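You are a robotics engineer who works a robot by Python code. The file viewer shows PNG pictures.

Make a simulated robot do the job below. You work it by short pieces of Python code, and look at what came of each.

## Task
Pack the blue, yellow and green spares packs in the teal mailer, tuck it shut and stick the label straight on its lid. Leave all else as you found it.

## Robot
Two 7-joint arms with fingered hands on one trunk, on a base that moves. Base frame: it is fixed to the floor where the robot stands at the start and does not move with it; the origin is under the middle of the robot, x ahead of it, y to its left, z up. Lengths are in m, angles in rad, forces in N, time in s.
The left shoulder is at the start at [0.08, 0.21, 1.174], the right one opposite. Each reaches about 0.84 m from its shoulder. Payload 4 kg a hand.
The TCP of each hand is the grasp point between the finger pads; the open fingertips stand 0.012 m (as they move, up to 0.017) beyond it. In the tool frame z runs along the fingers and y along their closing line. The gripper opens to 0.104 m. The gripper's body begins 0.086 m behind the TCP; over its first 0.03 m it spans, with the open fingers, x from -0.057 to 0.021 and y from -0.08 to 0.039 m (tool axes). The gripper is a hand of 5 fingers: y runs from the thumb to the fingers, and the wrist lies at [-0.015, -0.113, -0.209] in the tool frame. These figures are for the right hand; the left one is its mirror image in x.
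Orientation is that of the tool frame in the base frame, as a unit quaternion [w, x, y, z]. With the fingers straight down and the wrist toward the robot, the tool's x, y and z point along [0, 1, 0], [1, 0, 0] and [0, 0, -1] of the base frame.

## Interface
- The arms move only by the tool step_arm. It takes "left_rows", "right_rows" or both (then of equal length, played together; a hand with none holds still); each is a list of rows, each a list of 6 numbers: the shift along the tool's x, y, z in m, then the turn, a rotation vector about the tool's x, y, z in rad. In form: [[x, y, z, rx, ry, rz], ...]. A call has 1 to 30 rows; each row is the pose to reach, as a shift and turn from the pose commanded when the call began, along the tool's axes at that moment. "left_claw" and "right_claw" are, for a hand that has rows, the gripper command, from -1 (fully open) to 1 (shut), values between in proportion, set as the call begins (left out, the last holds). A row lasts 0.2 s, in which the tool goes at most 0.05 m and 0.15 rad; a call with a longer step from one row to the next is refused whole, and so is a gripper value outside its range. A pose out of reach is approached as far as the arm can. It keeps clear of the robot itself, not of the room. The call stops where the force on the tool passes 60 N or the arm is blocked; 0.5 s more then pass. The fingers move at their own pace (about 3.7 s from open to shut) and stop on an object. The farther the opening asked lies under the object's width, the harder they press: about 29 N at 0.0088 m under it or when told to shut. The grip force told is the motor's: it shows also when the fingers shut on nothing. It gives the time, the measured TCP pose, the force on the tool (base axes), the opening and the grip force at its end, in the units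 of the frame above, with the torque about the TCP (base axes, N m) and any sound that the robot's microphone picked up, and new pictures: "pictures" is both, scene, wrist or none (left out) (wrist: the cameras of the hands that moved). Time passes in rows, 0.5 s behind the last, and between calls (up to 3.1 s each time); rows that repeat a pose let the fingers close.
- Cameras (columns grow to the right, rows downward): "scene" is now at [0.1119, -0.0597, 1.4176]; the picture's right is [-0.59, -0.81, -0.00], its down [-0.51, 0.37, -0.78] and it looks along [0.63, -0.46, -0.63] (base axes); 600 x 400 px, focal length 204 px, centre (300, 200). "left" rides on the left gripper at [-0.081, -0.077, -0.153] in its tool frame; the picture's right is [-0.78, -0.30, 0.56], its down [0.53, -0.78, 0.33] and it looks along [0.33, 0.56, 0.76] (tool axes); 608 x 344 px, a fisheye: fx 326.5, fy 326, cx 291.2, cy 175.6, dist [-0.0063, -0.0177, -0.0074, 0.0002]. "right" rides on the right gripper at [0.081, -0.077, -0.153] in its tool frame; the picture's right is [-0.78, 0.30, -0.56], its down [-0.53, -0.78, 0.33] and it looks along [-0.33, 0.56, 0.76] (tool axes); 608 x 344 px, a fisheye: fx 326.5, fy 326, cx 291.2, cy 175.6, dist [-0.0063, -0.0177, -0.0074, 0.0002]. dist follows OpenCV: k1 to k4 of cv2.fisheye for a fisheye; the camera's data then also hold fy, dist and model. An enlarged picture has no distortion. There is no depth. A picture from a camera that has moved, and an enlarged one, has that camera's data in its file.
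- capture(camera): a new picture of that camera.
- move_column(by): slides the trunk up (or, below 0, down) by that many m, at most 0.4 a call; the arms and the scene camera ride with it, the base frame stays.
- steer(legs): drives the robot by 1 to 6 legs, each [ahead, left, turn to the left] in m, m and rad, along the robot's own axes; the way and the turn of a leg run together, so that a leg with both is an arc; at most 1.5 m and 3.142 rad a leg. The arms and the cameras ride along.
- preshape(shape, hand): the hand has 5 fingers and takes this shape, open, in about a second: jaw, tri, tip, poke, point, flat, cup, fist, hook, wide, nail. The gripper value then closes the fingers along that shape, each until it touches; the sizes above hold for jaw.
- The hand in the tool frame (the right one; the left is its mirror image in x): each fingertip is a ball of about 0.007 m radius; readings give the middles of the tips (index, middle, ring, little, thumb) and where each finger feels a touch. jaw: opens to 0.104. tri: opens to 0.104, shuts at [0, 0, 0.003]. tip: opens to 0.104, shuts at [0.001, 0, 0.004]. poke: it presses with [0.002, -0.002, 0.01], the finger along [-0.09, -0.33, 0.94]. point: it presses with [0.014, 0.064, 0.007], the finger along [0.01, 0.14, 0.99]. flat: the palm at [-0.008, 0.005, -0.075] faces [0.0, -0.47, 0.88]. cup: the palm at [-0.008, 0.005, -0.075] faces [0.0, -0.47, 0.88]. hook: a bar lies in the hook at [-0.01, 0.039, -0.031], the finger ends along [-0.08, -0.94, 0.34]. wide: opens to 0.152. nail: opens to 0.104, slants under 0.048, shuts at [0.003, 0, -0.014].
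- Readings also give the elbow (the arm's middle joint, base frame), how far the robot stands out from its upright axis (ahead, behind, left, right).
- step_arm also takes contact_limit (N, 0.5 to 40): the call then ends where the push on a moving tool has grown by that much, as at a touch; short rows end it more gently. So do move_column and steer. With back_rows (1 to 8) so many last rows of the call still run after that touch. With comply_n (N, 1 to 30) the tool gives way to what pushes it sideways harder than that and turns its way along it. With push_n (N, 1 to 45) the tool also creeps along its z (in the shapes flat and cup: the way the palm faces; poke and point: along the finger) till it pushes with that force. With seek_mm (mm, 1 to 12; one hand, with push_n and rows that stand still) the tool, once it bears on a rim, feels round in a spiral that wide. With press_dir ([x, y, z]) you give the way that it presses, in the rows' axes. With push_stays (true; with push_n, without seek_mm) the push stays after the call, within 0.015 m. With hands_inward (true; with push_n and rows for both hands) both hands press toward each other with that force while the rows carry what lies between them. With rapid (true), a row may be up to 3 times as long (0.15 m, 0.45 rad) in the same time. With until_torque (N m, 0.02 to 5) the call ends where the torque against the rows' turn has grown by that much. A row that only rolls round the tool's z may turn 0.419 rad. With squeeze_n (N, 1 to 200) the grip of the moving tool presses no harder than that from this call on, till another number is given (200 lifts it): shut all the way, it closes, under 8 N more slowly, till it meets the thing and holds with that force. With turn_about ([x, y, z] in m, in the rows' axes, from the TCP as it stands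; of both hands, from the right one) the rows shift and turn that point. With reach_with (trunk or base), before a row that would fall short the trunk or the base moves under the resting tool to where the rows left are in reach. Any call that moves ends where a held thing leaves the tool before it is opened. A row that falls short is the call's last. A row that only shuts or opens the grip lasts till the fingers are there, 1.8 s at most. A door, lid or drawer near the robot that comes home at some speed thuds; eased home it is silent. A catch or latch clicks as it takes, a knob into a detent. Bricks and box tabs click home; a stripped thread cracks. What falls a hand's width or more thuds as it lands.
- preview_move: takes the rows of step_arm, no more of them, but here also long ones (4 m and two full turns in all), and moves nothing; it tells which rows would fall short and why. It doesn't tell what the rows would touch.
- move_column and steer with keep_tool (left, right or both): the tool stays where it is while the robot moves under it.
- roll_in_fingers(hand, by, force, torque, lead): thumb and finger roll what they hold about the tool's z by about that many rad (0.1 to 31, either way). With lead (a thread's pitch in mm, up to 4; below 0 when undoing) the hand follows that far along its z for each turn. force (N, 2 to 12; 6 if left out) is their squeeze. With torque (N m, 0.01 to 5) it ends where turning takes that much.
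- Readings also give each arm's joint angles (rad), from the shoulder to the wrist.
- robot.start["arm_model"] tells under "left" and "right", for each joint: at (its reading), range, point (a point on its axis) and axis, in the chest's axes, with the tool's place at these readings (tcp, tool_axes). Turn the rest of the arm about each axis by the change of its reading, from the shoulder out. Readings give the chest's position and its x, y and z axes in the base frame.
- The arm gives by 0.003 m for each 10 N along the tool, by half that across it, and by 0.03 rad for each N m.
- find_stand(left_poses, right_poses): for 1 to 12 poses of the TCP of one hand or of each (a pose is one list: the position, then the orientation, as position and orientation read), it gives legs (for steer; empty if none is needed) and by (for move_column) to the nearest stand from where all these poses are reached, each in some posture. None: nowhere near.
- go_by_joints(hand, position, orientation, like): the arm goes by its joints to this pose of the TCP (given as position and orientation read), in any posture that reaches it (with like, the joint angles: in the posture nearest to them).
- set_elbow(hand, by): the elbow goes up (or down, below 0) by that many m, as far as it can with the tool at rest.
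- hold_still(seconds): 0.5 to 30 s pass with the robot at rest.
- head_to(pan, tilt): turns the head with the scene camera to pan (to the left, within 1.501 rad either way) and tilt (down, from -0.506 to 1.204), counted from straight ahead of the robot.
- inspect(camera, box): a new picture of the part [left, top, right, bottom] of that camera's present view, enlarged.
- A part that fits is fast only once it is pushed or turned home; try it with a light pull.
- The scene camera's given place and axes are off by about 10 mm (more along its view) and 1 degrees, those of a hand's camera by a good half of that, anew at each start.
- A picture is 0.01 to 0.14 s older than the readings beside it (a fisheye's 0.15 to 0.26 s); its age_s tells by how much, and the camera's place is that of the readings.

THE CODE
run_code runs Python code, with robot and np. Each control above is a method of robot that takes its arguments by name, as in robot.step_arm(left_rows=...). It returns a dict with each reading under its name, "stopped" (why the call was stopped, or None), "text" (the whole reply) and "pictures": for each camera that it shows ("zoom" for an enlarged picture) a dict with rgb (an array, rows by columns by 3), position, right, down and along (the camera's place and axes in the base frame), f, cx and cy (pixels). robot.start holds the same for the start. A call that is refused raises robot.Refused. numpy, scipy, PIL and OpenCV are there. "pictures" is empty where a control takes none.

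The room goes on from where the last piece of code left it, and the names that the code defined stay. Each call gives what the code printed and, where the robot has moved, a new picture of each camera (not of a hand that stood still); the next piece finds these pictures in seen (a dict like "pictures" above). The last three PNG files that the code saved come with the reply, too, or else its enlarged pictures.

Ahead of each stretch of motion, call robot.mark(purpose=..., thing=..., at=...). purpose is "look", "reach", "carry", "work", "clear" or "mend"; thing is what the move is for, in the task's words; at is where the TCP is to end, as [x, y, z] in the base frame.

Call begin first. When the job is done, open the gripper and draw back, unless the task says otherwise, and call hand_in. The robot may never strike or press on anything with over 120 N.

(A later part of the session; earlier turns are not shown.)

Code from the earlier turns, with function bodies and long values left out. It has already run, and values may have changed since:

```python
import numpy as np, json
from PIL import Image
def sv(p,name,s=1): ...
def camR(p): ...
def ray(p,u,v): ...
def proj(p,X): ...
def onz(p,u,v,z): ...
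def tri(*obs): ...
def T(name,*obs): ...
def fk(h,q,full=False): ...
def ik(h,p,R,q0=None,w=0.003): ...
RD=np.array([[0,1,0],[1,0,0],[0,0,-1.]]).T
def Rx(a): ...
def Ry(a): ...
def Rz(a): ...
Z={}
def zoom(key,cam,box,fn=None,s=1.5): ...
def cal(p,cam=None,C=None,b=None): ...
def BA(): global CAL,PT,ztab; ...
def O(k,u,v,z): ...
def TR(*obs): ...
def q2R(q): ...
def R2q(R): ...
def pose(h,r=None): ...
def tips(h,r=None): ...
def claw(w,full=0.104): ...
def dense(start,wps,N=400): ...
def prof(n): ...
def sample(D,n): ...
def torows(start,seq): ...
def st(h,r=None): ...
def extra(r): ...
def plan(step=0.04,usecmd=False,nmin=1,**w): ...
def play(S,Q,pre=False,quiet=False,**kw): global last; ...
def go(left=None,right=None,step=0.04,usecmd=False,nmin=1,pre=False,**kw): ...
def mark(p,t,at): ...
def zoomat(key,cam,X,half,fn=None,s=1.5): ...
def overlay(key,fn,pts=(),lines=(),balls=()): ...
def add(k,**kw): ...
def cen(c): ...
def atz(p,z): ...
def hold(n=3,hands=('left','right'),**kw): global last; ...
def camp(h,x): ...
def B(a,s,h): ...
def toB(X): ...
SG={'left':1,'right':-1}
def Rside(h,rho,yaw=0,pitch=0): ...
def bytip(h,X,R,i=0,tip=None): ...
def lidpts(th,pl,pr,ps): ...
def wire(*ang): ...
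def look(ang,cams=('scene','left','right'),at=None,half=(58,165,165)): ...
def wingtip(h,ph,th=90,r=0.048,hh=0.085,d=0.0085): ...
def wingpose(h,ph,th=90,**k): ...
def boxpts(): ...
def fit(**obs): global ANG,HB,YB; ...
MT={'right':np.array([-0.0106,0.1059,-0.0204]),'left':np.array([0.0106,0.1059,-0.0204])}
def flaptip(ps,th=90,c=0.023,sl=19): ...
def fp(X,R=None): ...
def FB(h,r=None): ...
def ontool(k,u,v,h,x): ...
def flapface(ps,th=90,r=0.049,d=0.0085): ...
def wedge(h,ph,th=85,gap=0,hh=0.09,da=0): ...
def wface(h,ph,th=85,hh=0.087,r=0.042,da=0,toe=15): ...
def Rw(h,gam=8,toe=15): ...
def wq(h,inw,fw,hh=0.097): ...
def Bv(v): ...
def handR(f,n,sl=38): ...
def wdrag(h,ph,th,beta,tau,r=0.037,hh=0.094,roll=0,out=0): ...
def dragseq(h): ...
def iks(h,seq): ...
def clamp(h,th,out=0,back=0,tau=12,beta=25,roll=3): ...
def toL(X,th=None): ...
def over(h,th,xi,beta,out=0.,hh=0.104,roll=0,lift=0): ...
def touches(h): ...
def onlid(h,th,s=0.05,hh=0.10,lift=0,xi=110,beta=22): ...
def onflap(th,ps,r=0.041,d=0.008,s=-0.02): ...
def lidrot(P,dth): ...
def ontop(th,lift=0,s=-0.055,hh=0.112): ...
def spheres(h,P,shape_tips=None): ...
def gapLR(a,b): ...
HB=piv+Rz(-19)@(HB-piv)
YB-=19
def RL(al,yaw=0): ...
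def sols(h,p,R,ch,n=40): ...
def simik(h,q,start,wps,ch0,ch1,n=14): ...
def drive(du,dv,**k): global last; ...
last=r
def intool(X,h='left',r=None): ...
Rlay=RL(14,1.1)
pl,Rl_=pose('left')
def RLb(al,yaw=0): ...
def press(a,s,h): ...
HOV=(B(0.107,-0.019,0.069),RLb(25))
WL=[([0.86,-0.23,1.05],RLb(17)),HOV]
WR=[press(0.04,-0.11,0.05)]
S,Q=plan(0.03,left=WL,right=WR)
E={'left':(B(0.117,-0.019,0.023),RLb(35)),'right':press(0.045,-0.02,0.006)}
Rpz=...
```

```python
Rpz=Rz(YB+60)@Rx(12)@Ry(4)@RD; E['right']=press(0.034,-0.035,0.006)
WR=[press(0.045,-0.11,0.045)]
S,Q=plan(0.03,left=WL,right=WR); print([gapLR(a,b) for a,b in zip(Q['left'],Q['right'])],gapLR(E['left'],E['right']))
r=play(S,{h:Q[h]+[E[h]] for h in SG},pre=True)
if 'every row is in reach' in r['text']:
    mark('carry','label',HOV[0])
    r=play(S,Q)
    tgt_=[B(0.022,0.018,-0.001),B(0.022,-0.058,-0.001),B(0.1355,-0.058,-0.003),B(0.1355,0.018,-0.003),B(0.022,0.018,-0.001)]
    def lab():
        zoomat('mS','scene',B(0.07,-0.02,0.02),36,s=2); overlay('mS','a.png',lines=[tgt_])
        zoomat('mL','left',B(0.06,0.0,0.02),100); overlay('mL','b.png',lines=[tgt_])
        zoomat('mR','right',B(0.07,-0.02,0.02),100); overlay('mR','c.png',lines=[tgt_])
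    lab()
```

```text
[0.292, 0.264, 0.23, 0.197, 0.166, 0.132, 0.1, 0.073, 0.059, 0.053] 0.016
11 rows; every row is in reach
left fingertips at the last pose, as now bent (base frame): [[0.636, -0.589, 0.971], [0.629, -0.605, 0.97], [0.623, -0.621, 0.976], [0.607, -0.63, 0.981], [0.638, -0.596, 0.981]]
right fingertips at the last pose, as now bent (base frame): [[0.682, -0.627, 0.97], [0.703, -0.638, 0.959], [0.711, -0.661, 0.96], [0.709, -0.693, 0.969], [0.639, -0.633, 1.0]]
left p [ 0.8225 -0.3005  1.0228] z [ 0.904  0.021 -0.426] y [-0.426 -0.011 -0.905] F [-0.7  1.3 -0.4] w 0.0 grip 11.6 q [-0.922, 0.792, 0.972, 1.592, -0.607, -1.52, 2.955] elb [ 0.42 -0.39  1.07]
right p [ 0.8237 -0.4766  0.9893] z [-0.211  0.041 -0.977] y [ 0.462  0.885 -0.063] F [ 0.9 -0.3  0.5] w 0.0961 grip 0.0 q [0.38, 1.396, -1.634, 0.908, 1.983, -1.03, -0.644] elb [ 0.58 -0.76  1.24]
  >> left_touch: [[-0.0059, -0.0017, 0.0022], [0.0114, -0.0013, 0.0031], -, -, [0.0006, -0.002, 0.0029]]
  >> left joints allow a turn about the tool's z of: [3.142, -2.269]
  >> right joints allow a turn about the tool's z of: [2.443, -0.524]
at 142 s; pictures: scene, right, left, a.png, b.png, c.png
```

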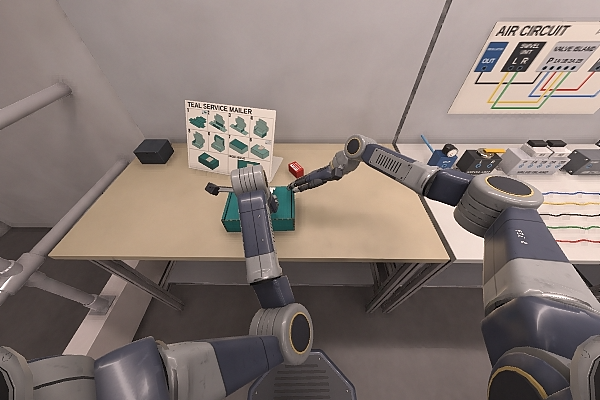

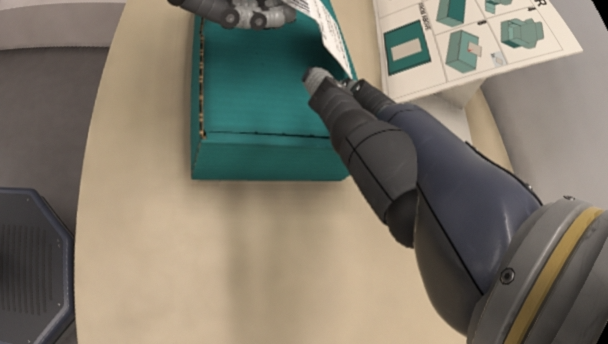

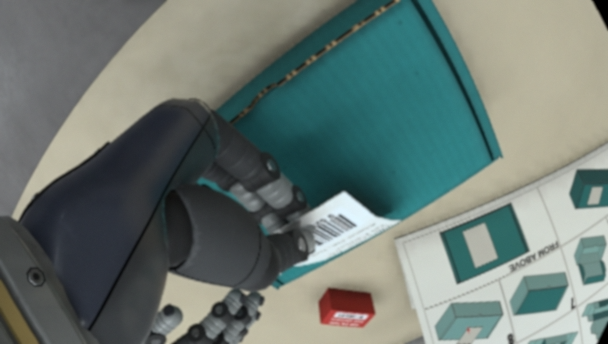

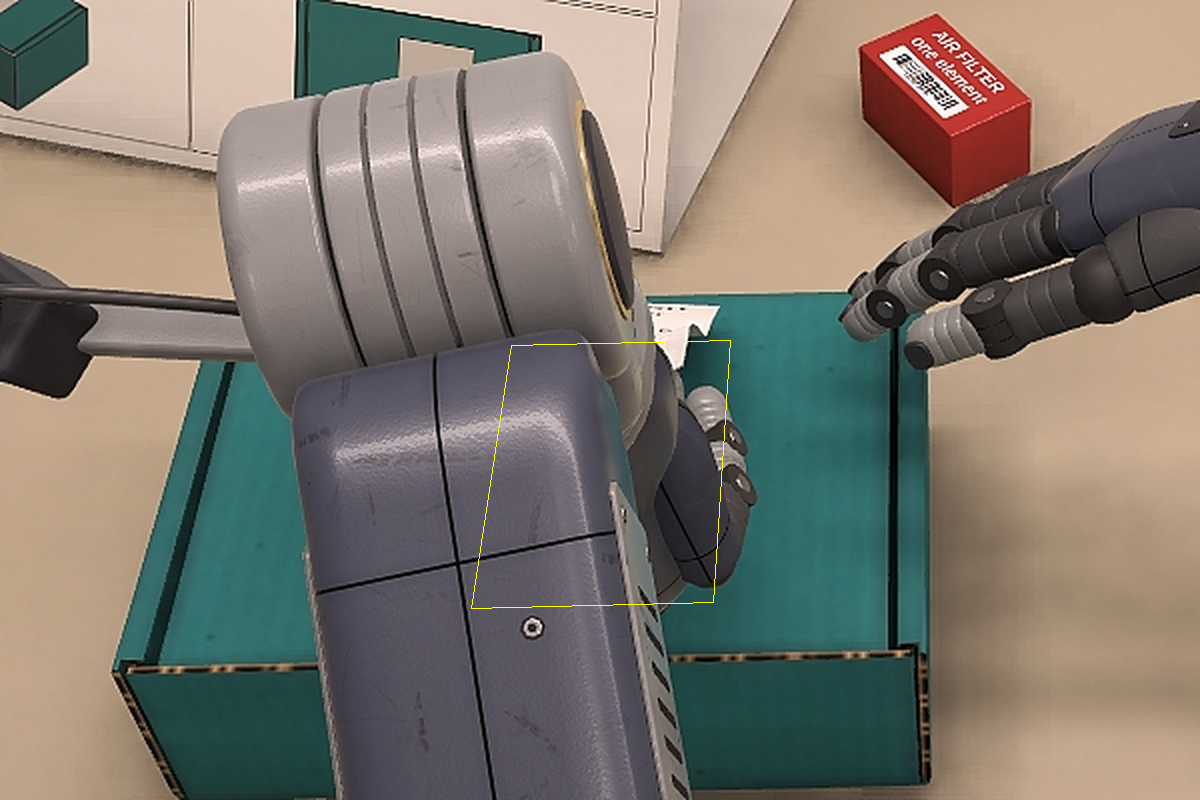

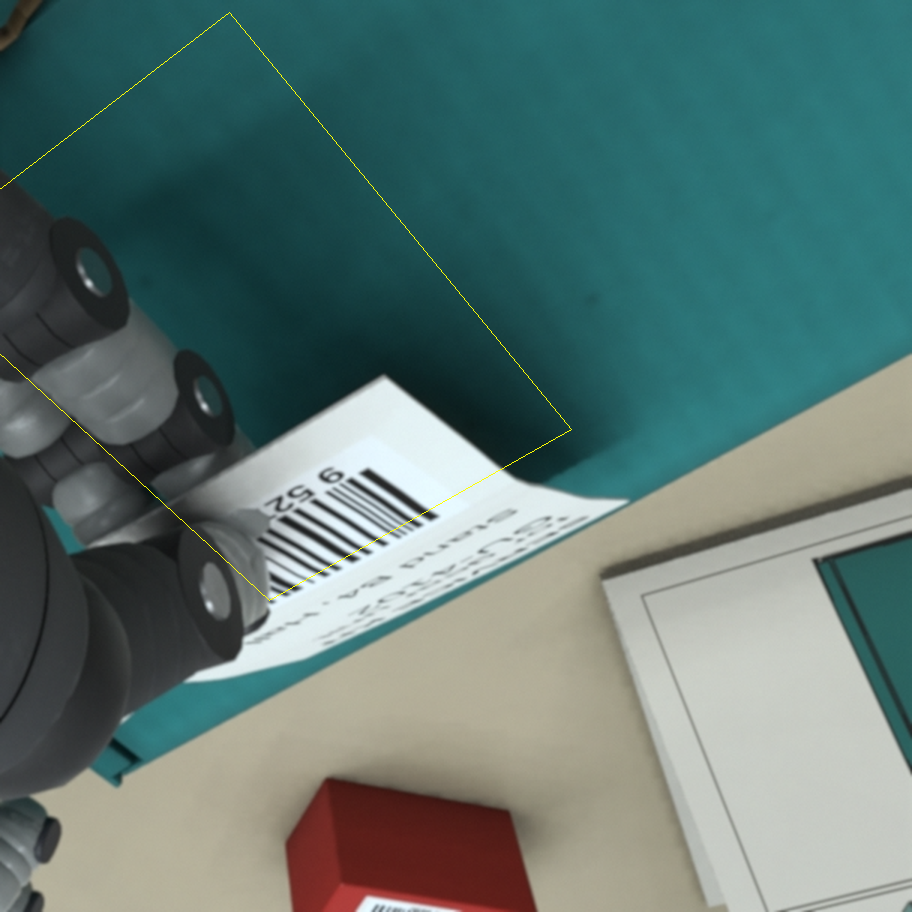

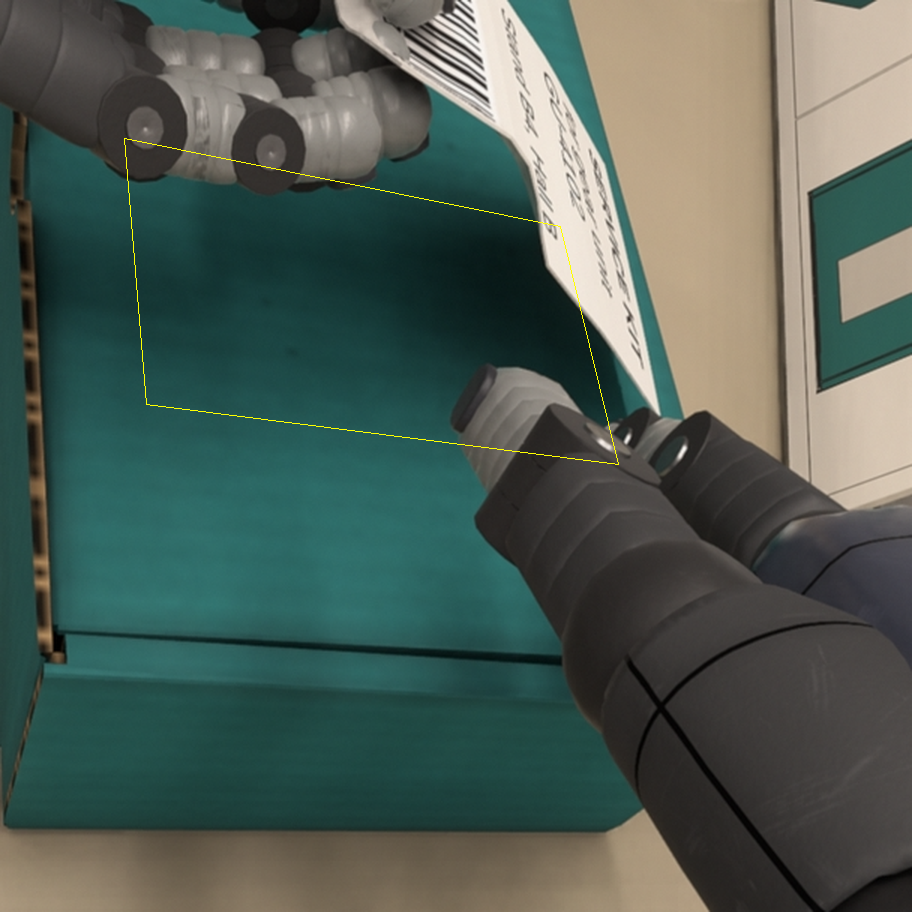

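```python
def plane(k,a,b):
    p=cal(Z[k]); s=Z[k]['s']; n=np.cross(ray(p,a[0]/s,a[1]/s)[1],ray(p,b[0]/s,b[1]/s)[1]); return n/np.linalg.norm(n)
def dirB(*ns):
    d=np.linalg.svd(np.array(ns))[2][-1]; d=(d@Rz(YB))*[-1,1,1]; d*=np.sign(d[1]); return d,np.degrees(np.arctan2(d[0],d[1])).round(1),np.degrees(np.arcsin(d[2])).round(1)
X,e=TR(('mS',719,306),('mR',658,412)); print('far right',toB(X),e,intool(X))
print(dirB(plane('mS',(649,302),(719,306)),plane('mR',(658,412),(602,165))))
o,d=ray(cal(Z['mL']),630/1.5,500/1.5); b=(X-o)@d; disc=b*b-((X-o)@(X-o)-0.0762**2); Y=o+d*(b-np.sqrt(max(disc,0))); print('far left',toB(Y),disc,intool(Y))
zoomat('nR','right',X+Bv([0.01,0.035,0.01]),52,'a.png',2)
zoomat('nL','left',X+Bv([0.03,0.05,0.02]),60,'b.png',2)
z=zoomat('nS','scene',X,34,s=2); im=Image.fromarray(z['rgb']).crop((225,150,375,250)).resize((1200,800),Image.LANCZOS); im.save('c.png')
```

```text
far right [ 0.0207 -0.0554  0.0153] [0.0004, 0.0004] [0.0361 0.0119 0.1016]
(array([0.3259, 0.8446, 0.4248]), np.float64(21.1), np.float64(25.1))
far left [0.0102 0.0205 0.0119] -7.235516274671505e-05 [-0.0398  0.0104  0.1125]
at 142 s; pictures: a.png, b.png, c.png
```

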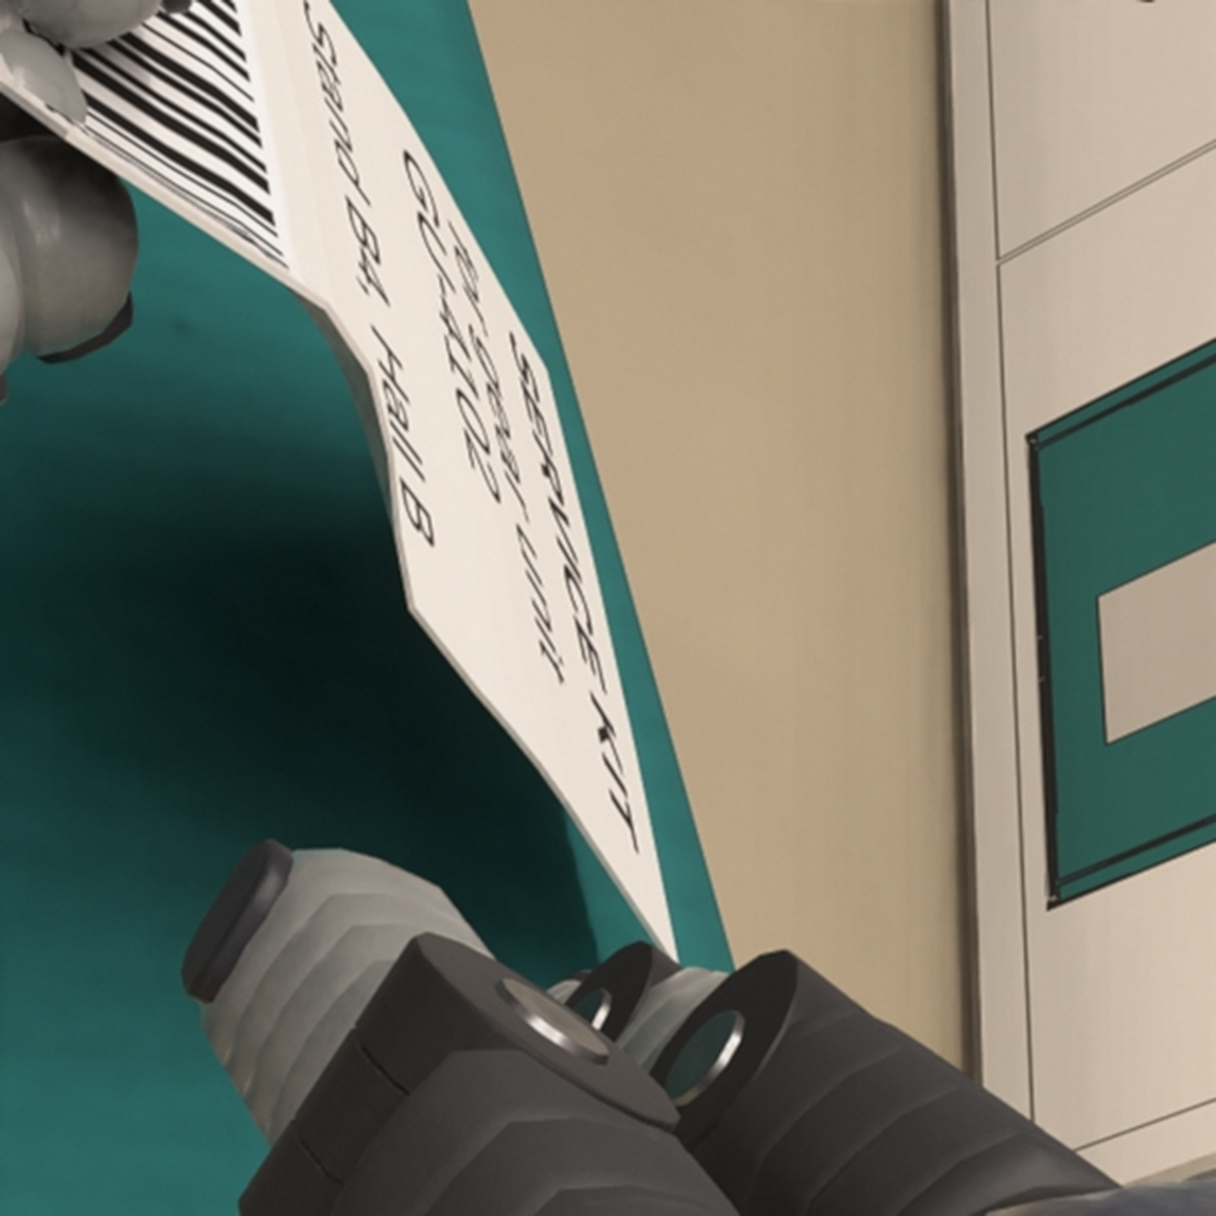

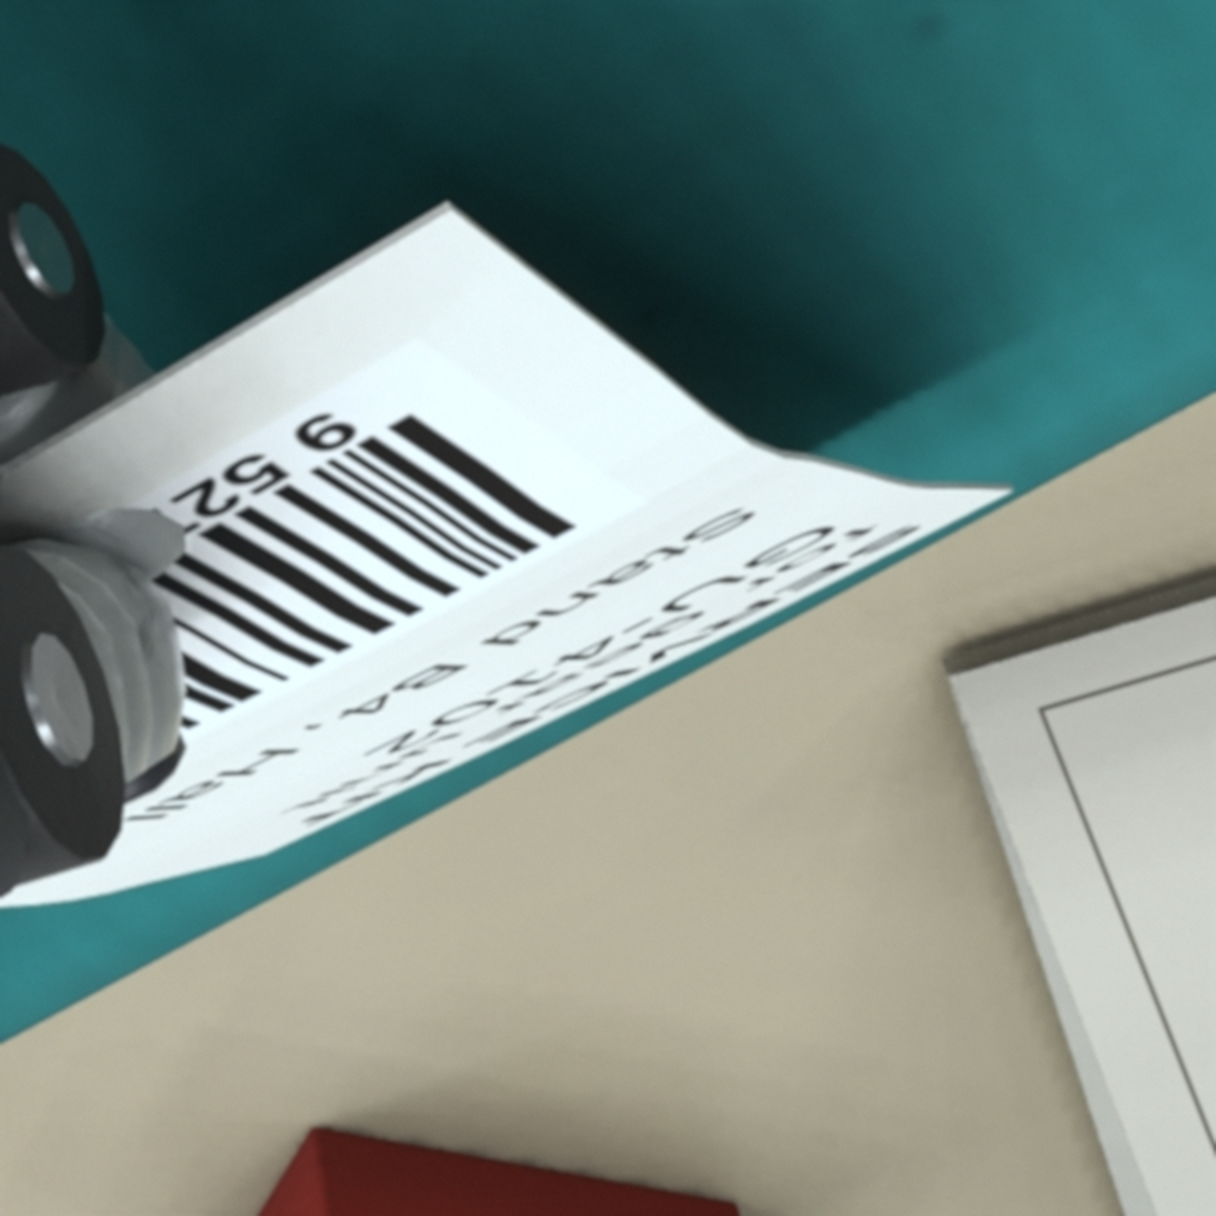

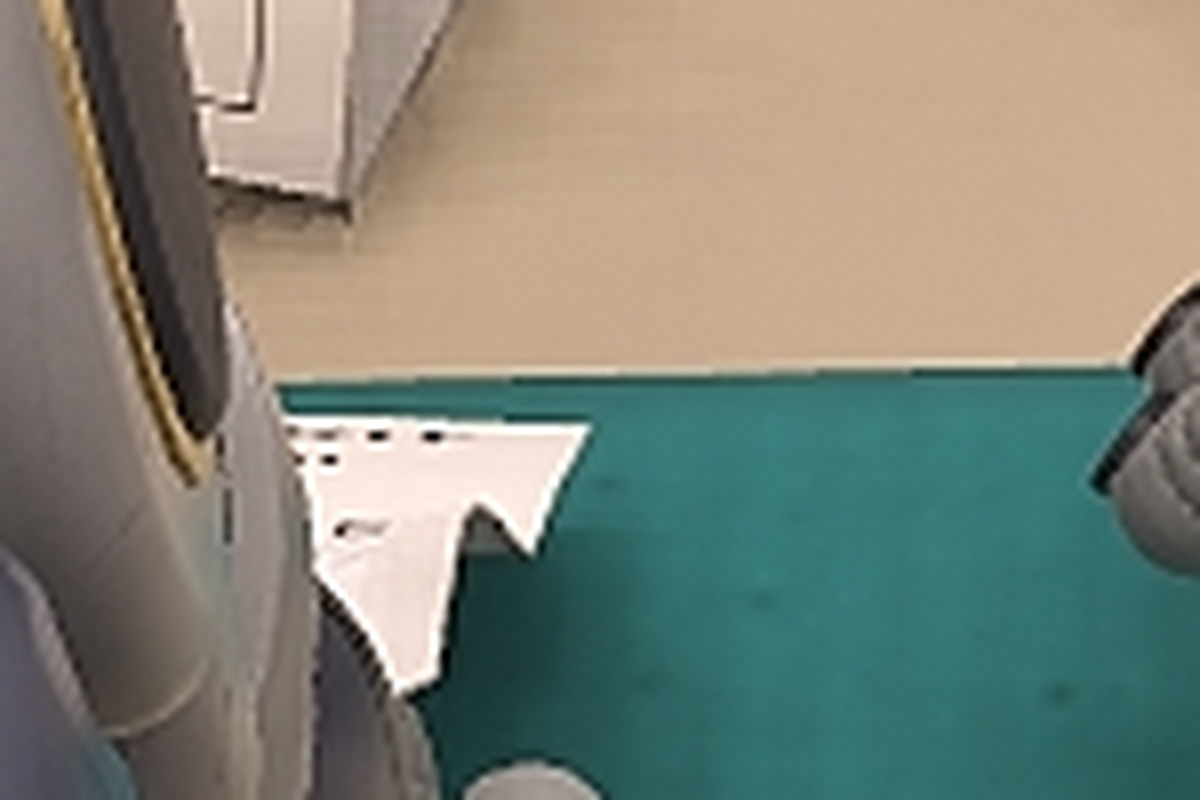

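```python
A_,e1=TR(('nR',549,375),('nL',1015,490)); B_,e2=TR(('nR',679,966),('nL',262,855))
print(toB(A_),e1,toB(B_),e2,np.linalg.norm(A_-B_)); print(intool(A_),intool(B_))
print('LR',dirB(plane('nR',(549,375),(677,958)),plane('nL',(1015,490),(262,855))))
print('hinge',dirB(plane('nR',(469,0),(733,968)),plane('nL',(1214,393),(0,1042))))
c=lambda u,v:((225+u/8)*2,(150+v/8)*2)
nS=plane('nS',c(283,415),c(594,424)); nH=plane('nS',c(283,381),c(1130,368))
for nm,n in (('S',nS),('S hinge',nH),('R',plane('nR',(549,375),(677,958))),('R hinge',plane('nR',(469,0),(733,968))),('L',plane('nL',(1015,490),(262,855))),('L hinge',plane('nL',(1214,393),(0,1042)))): print(nm,(n@Rz(YB))*[-1,1,1])
o,d=ray(cal(Z['nL']),448/2,203/2); p,R=pose('left'); o=(o-p)@R; d=d@R
print('near left',[o+d*(y-o[1])/d[1] for y in (-0.001,-0.003,-0.005)])
```

```text
[0.0167 0.0216 0.017 ] [0.0009, 0.0009] [ 0.0174 -0.0545  0.0137] [0.0007, 0.0007] 0.07615755677471328
[-0.0409  0.0085  0.1045] [0.0352 0.0119 0.1052]
LR (array([0.0195, 0.997 , 0.0754]), np.float64(1.1), np.float64(4.3))
hinge (array([0.0289, 0.9991, 0.0301]), np.float64(1.7), np.float64(1.7))
S [ 0.7072  0.0515 -0.7051]
S hinge [ 0.7013  0.0072 -0.7128]
R [ 0.7677  0.0334 -0.6399]
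R hinge [ 0.7395 -0.0012 -0.6732]
L [ 0.687   0.0415 -0.7254]
L hinge [ 0.6896  0.0018 -0.7242]
near left [array([-0.0376, -0.001 , -0.0057]), array([-0.0386, -0.003 , -0.0095]), array([-0.0396, -0.005 , -0.0132])]
at 142 s; pictures: none, as the robot has not moved
```

```python
def RLc(al): return Rz(YB)@Rx(-2.5)@RL(al,0)
pl=toB(pose('left')[0]); print(pl)
sN=pl[1]-0.003
seq=[(0.109,0.064,25),(0.110,0.058,25),(0.110,0.053,25),(0.113,0.047,26),(0.117,0.040,27.5),(0.120,0.033,29),(0.122,0.027,30.5),(0.1225,0.024,31)]
Q={'left':[(B(a,sN,h_),RLc(al)) for a,h_,al in seq]}; S={'left':pose('left')}
r=play(S,Q,pre=True)
if 'every row is in reach' in r['text']:
    mark('carry','label',Q['left'][-1][0])
    r=play(S,Q,contact_limit=5); print(toB(pose('left')[0]))
    lab()
```

```text
[ 0.1075 -0.0193  0.0693]
8 rows; every row is in reach
left fingertips at the last pose, as now bent (base frame): [[0.631, -0.591, 0.972], [0.624, -0.605, 0.972], [0.618, -0.622, 0.977], [0.601, -0.631, 0.983], [0.632, -0.597, 0.982]]
left p [ 0.8084 -0.3038  0.9774] z [ 0.857 -0.003 -0.515] y [-0.514 -0.044 -0.856] F [0.4 0.7 0.4] w 0.0 grip 12.4 q [-0.984, 0.834, 1.161, 1.543, -0.648, -1.487, 2.889] elb [ 0.42 -0.41  1.09]
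  >> left_touch: [[-0.0065, -0.0018, 0.0034], [0.0112, -0.0009, 0.0036], -, -, [-0.0013, -0.0017, 0.0035]]
  >> left joints allow a turn about the tool's z of: [3.316, -2.094]
[ 0.1217 -0.0222  0.0239]
at 145 s; pictures: scene, left, a.png, b.png, c.png
```

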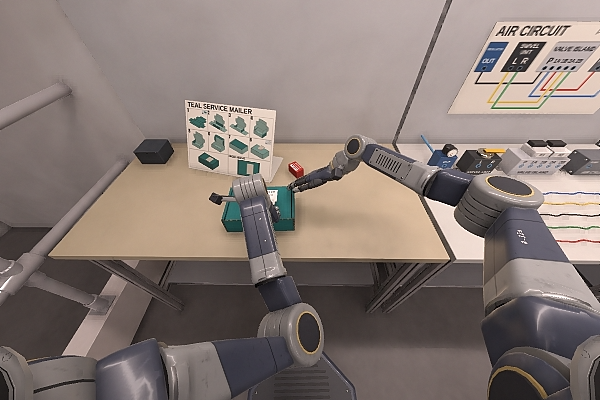

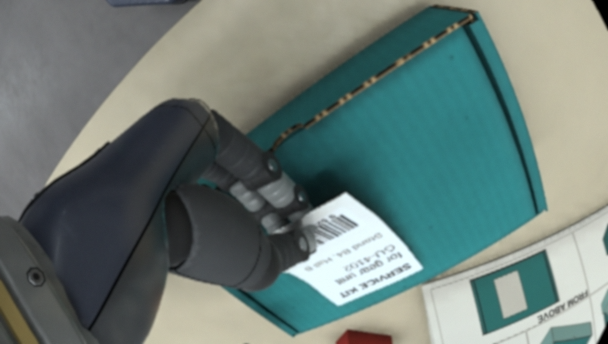

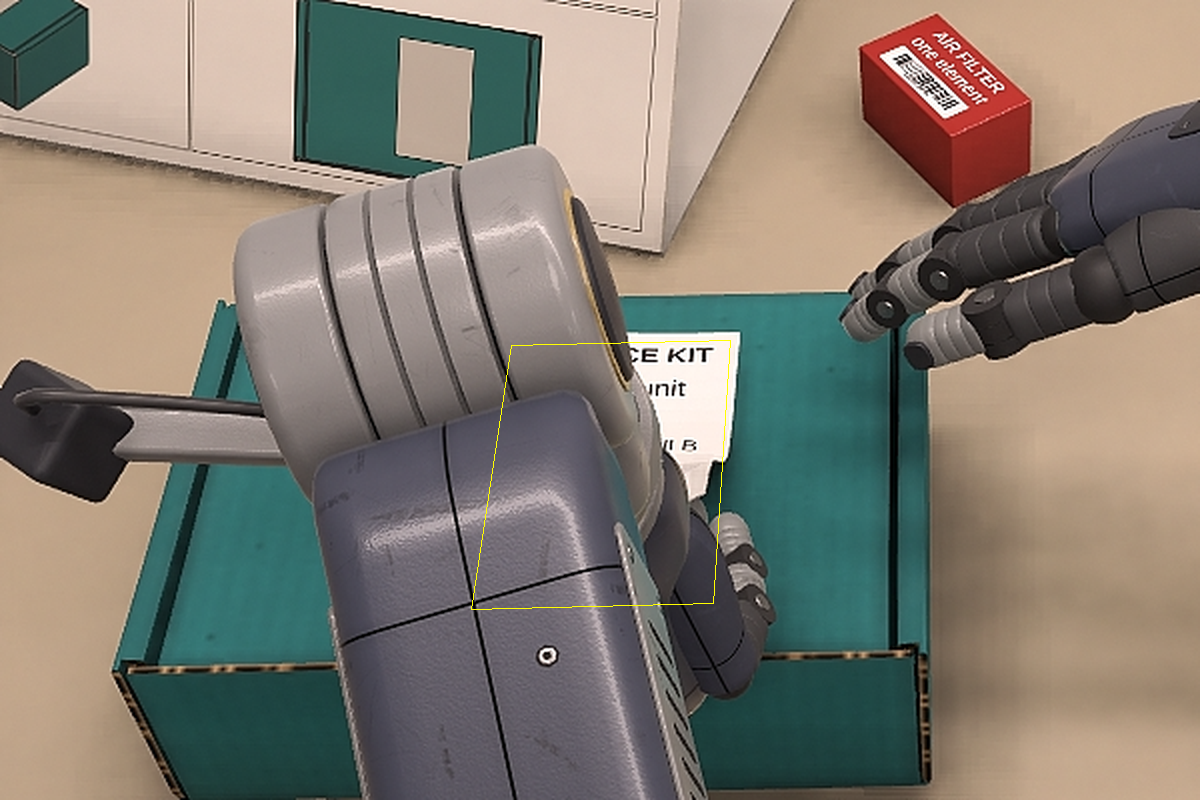

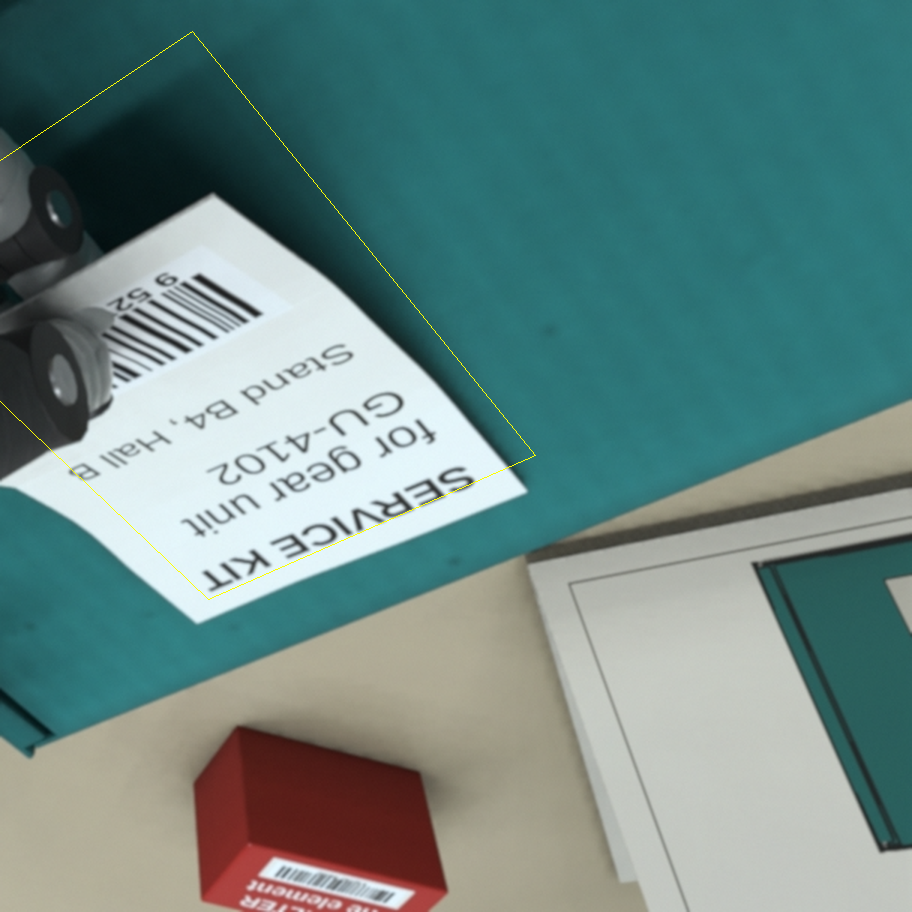

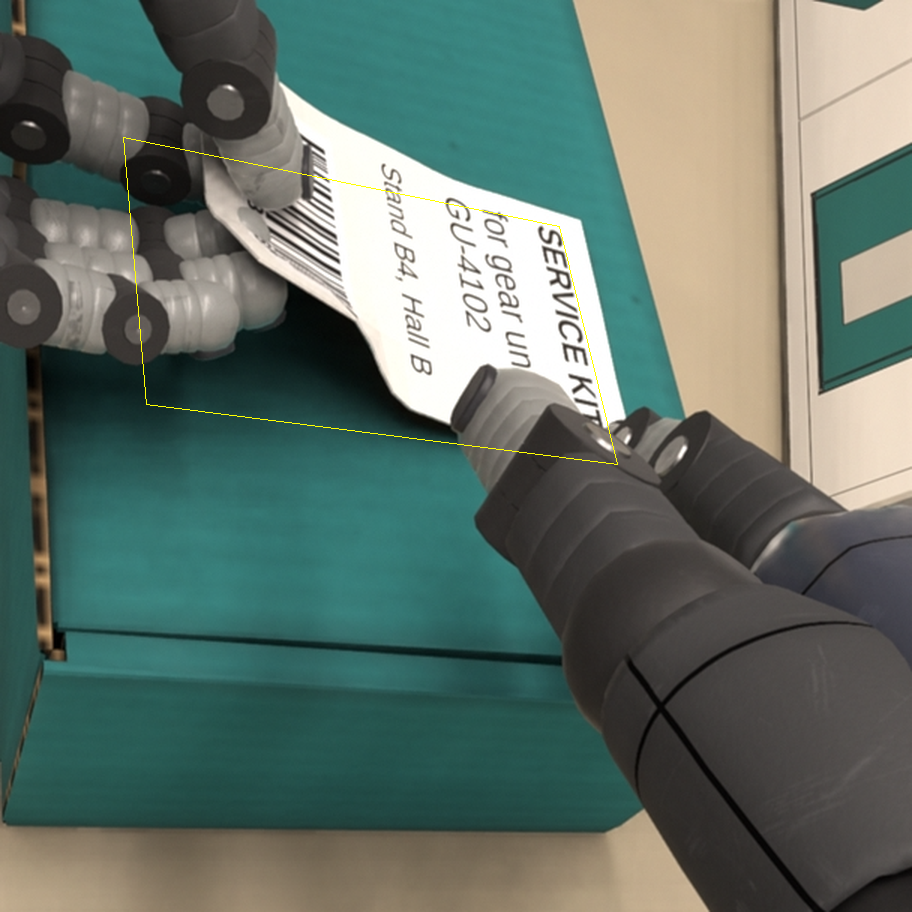

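```python
def ang(k,a,b,h=-0.001):
    p,q=toB(O(k,*a,HB[2]+h)),toB(O(k,*b,HB[2]+h)); return p.round(4),q.round(4),np.degrees(np.arctan2(p[0]-q[0],p[1]-q[1])).round(1)
print(ang('mL',(528,491),(198,624)),ang('mL',(911,401),(40,748)),ang('mR',(580,220),(625,415)),ang('mR',(572,0),(683,415)))
mark('work','label (press it onto the lid)',press(0.03,-0.034,0.004)[0])
S,Q=plan(0.025,right=[press(0.032,-0.05,0.03),press(0.03,-0.034,0.016)]); print(min(gapLR(pose('left'),b) for b in Q['right']))
r=play(S,Q)
r=go(right=[press(0.03,-0.034,0.001)],step=0.004,contact_limit=4,usecmd=True); print(FB('right'),toB(tips('right')))
lab()
```

```text
(array([ 0.014 ,  0.0124, -0.001 ]), array([ 0.0165, -0.0645, -0.001 ]), np.float64(-1.9)) (array([-0.0035,  0.0778, -0.001 ]), array([-0.0012, -0.124 , -0.001 ]), np.float64(-0.7)) (array([ 0.0148,  0.022 , -0.001 ]), array([ 0.0162, -0.0423, -0.001 ]), np.float64(-1.2)) (array([-0.0026,  0.1133, -0.001 ]), array([-0.0019, -0.0393, -0.001 ]), np.float64(-0.3))
0.027
right p [ 0.8367 -0.4015  0.9571] z [-0.221  0.041 -0.974] y [ 0.471  0.879 -0.07 ] F [-0.8  0.   0.7] w 0.0961 grip 0.0 q [0.124, 1.346, -1.625, 0.661, 1.995, -0.981, -0.646] elb [ 0.6  -0.69  1.23]
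  >> left_touch: [[-0.0067, -0.0022, 0.003], [0.0115, -0.0012, 0.0027], -, -, [-0.0021, -0.0023, 0.0031]]
  >> right joints allow a turn about the tool's z of: [1.92, -0.349]
right p [ 0.8396 -0.4021  0.9498] z [-0.217  0.048 -0.975] y [ 0.471  0.88  -0.061] F [0.1 0.6 2.4] w 0.0961 grip 0.1 q [0.117, 1.323, -1.607, 0.641, 1.988, -0.972, -0.672] elb [ 0.6  -0.69  1.22]
STOPPED stopped in row 5 (right hand): the force on the tool changed by as much as was asked; the commanded pose now lies on the row's line, as far along as the tool got
  >> left_touch: [[-0.0062, -0.0016, 0.0031], [0.0107, 0.0002, 0.0028], -, -, [-0.001, -0.0011, 0.0033]]
  >> right_touch: [-, [-0.0121, 0.1075, -0.015], [-0.0344, 0.0974, -0.0197], -, -]
  >> right joints allow a turn about the tool's z of: [1.92, -0.349]
  >> stopped in row 5 (right hand): the force on the tool changed by as much as was asked; the commanded pose now lies on the row's line, as far along as the tool got
[-0.0952  0.5753  2.4   ] [[ 0.0504 -0.0333  0.0177]
 [ 0.0275 -0.0338  0.0075]
 [ 0.0119 -0.0549  0.008 ]
 [ 0.0023 -0.0854  0.0151]
 [ 0.0881 -0.0541  0.0471]]
at 148 s; pictures: scene, right, a.png, b.png, c.png
```

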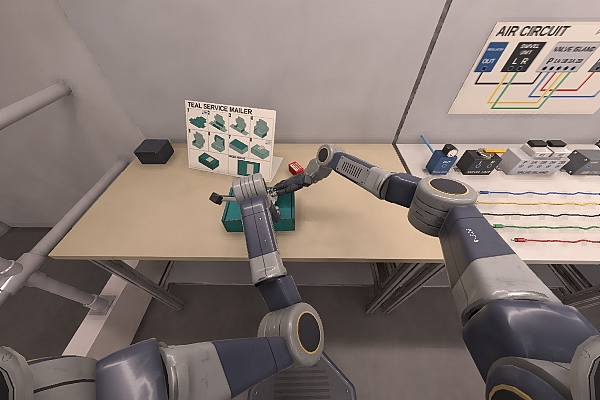

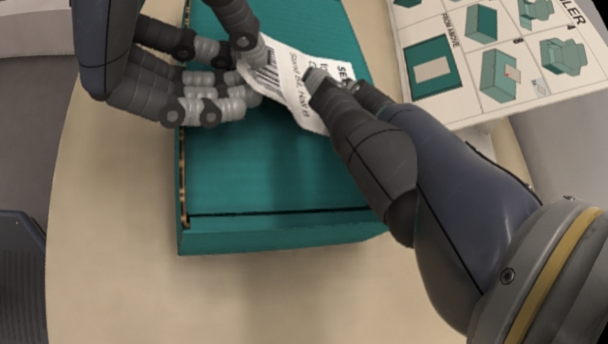

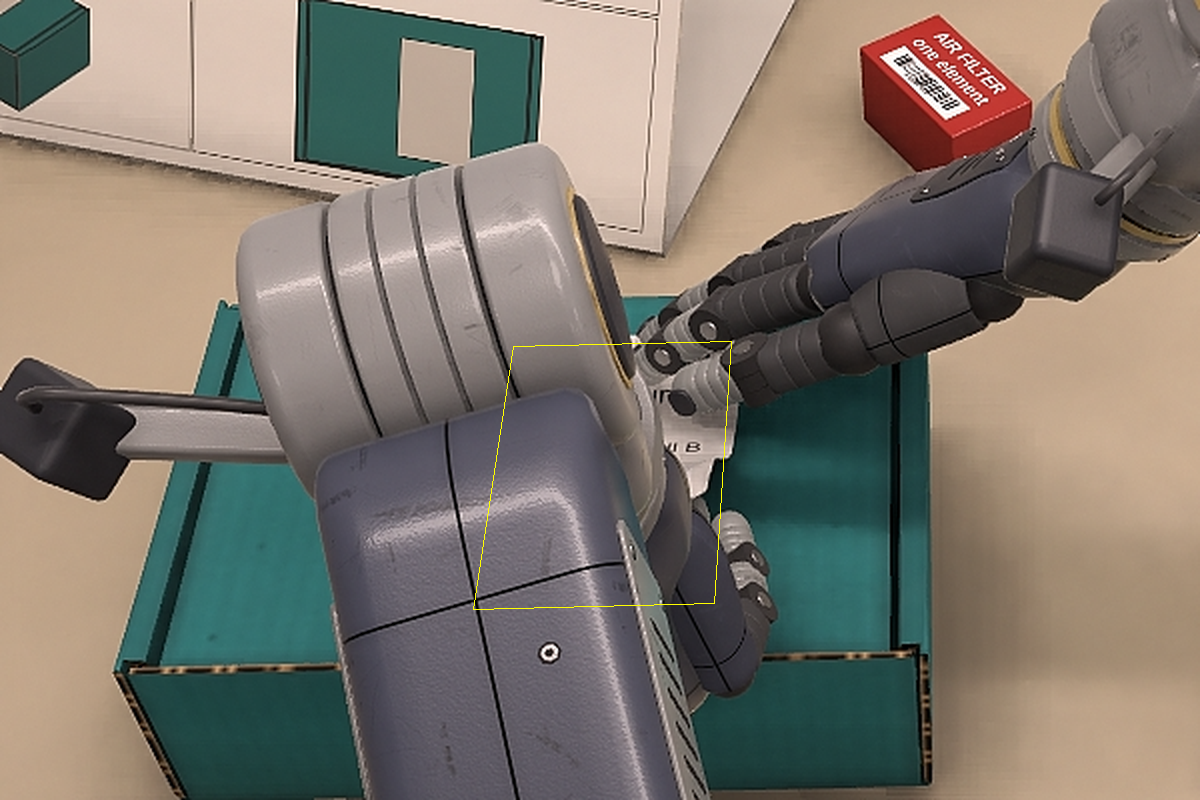

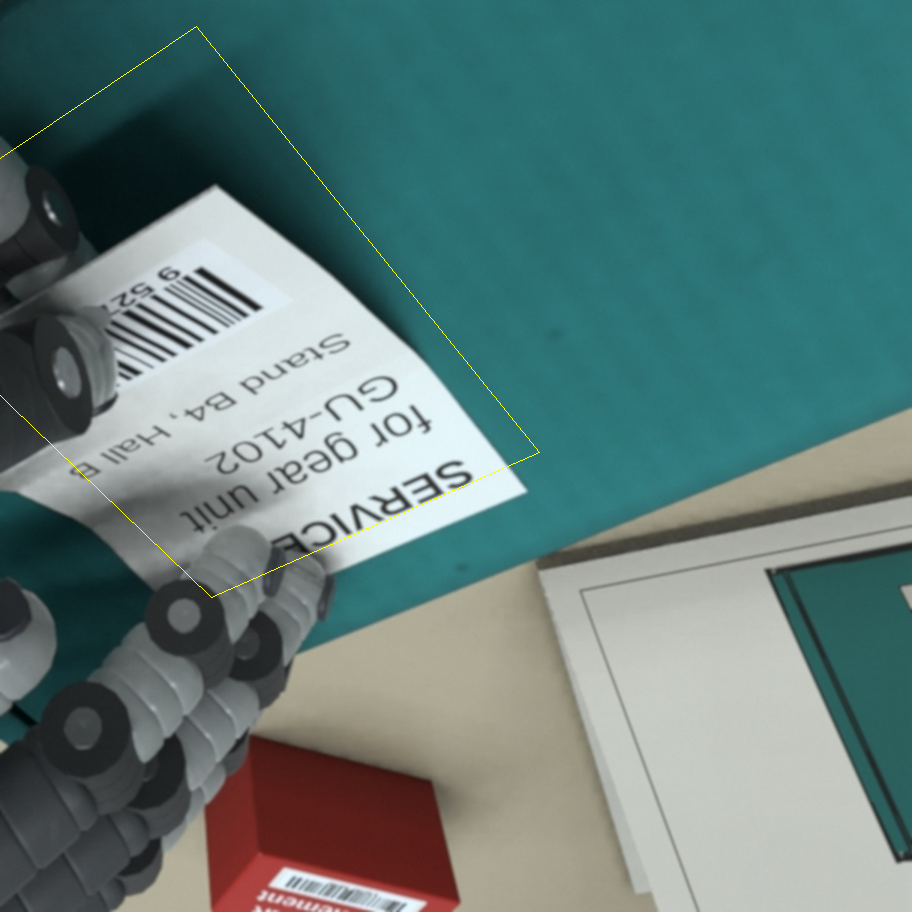

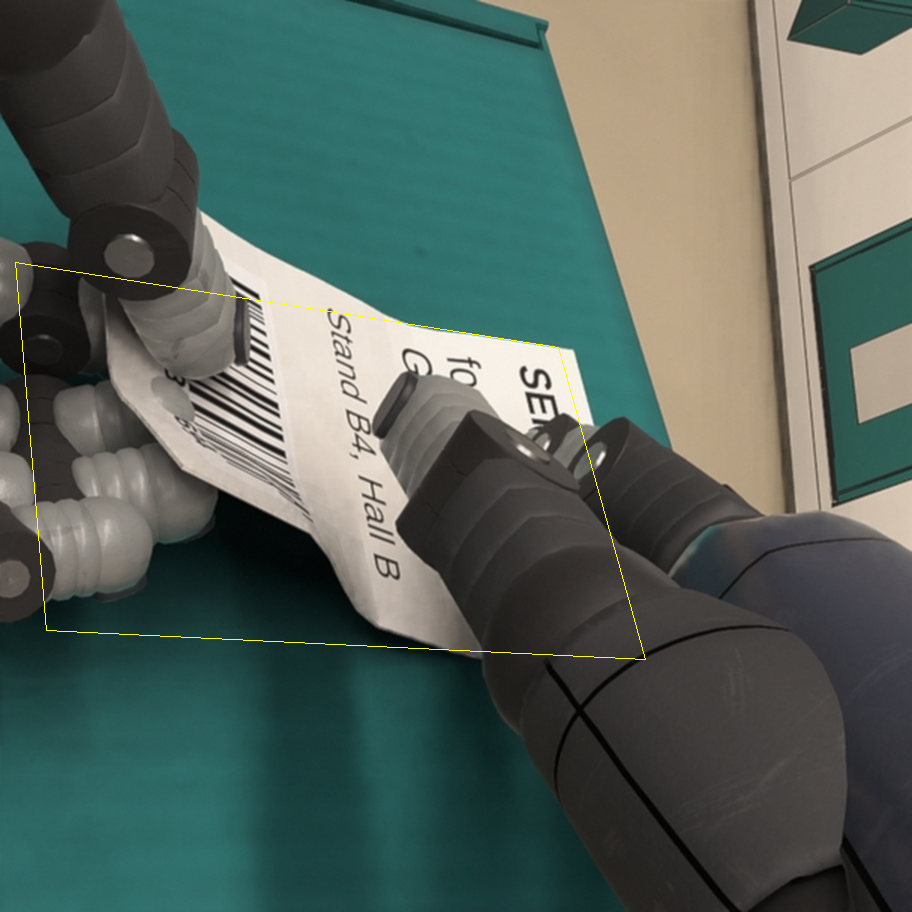

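```python
pl,Rl_=pose('left')
mark('clear','label',[0.70,-0.12,1.06])
r=play({'left':(pl,Rl_)},{'left':[(pl+[0,0,0.003],Rl_)]*3},left_claw=claw(0.016))
print(r['left_fingertips'])
if r['left_gripper_width']>0.008:
    r=go(left=[(pl+[-0.04,0,0.004],Rl_)],step=0.012,usecmd=True)
lab()
```

```text
left p [ 0.8099 -0.3037  0.9825] z [ 0.857 -0.003 -0.515] y [-0.514 -0.044 -0.856] F [2.1 0.9 3.8] w 0.0166 grip 0.2 q [-0.977, 0.845, 1.155, 1.541, -0.653, -1.492, 2.885] elb [ 0.42 -0.41  1.09]
  >> left_mean force: [1.11, -0.48, 0.53]
  >> left_touch: [-, [0.0097, 0.0429, -0.0175], -, -, -]
  >> right_mean force: [-0.63, -0.41, 2.28]
  >> right_touch: [-, [-0.0123, 0.106, -0.014], [-0.0348, 0.099, -0.0194], -, -]
  >> left joints allow a turn about the tool's z of: [3.316, -2.094]
[[-0.0063, 0.0182, 0.0032], [0.0101, 0.0129, 0.0037], [0.0281, 0.0144, -0.0009], [0.0431, 0.0148, -0.0119], [0.0002, -0.016, 0.0038]]
left p [ 0.7678 -0.3051  0.9827] z [ 0.858 -0.001 -0.514] y [-0.514 -0.043 -0.857] F [-0.2  0.7  0.6] w 0.0162 grip 0.1 q [-1.138, 0.812, 1.272, 1.705, -0.661, -1.522, 2.854] elb [ 0.38 -0.42  1.09]
  >> left_touch: [-, [0.0106, 0.0081, 0.0016], -, -, -]
  >> right_touch: [-, [-0.0126, 0.1065, -0.014], [-0.0335, 0.0981, -0.0188], -, -]
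  >> left joints allow a turn about the tool's z of: [4.712, -2.094]
at 151 s; pictures: scene, left, a.png, b.png, c.png
```

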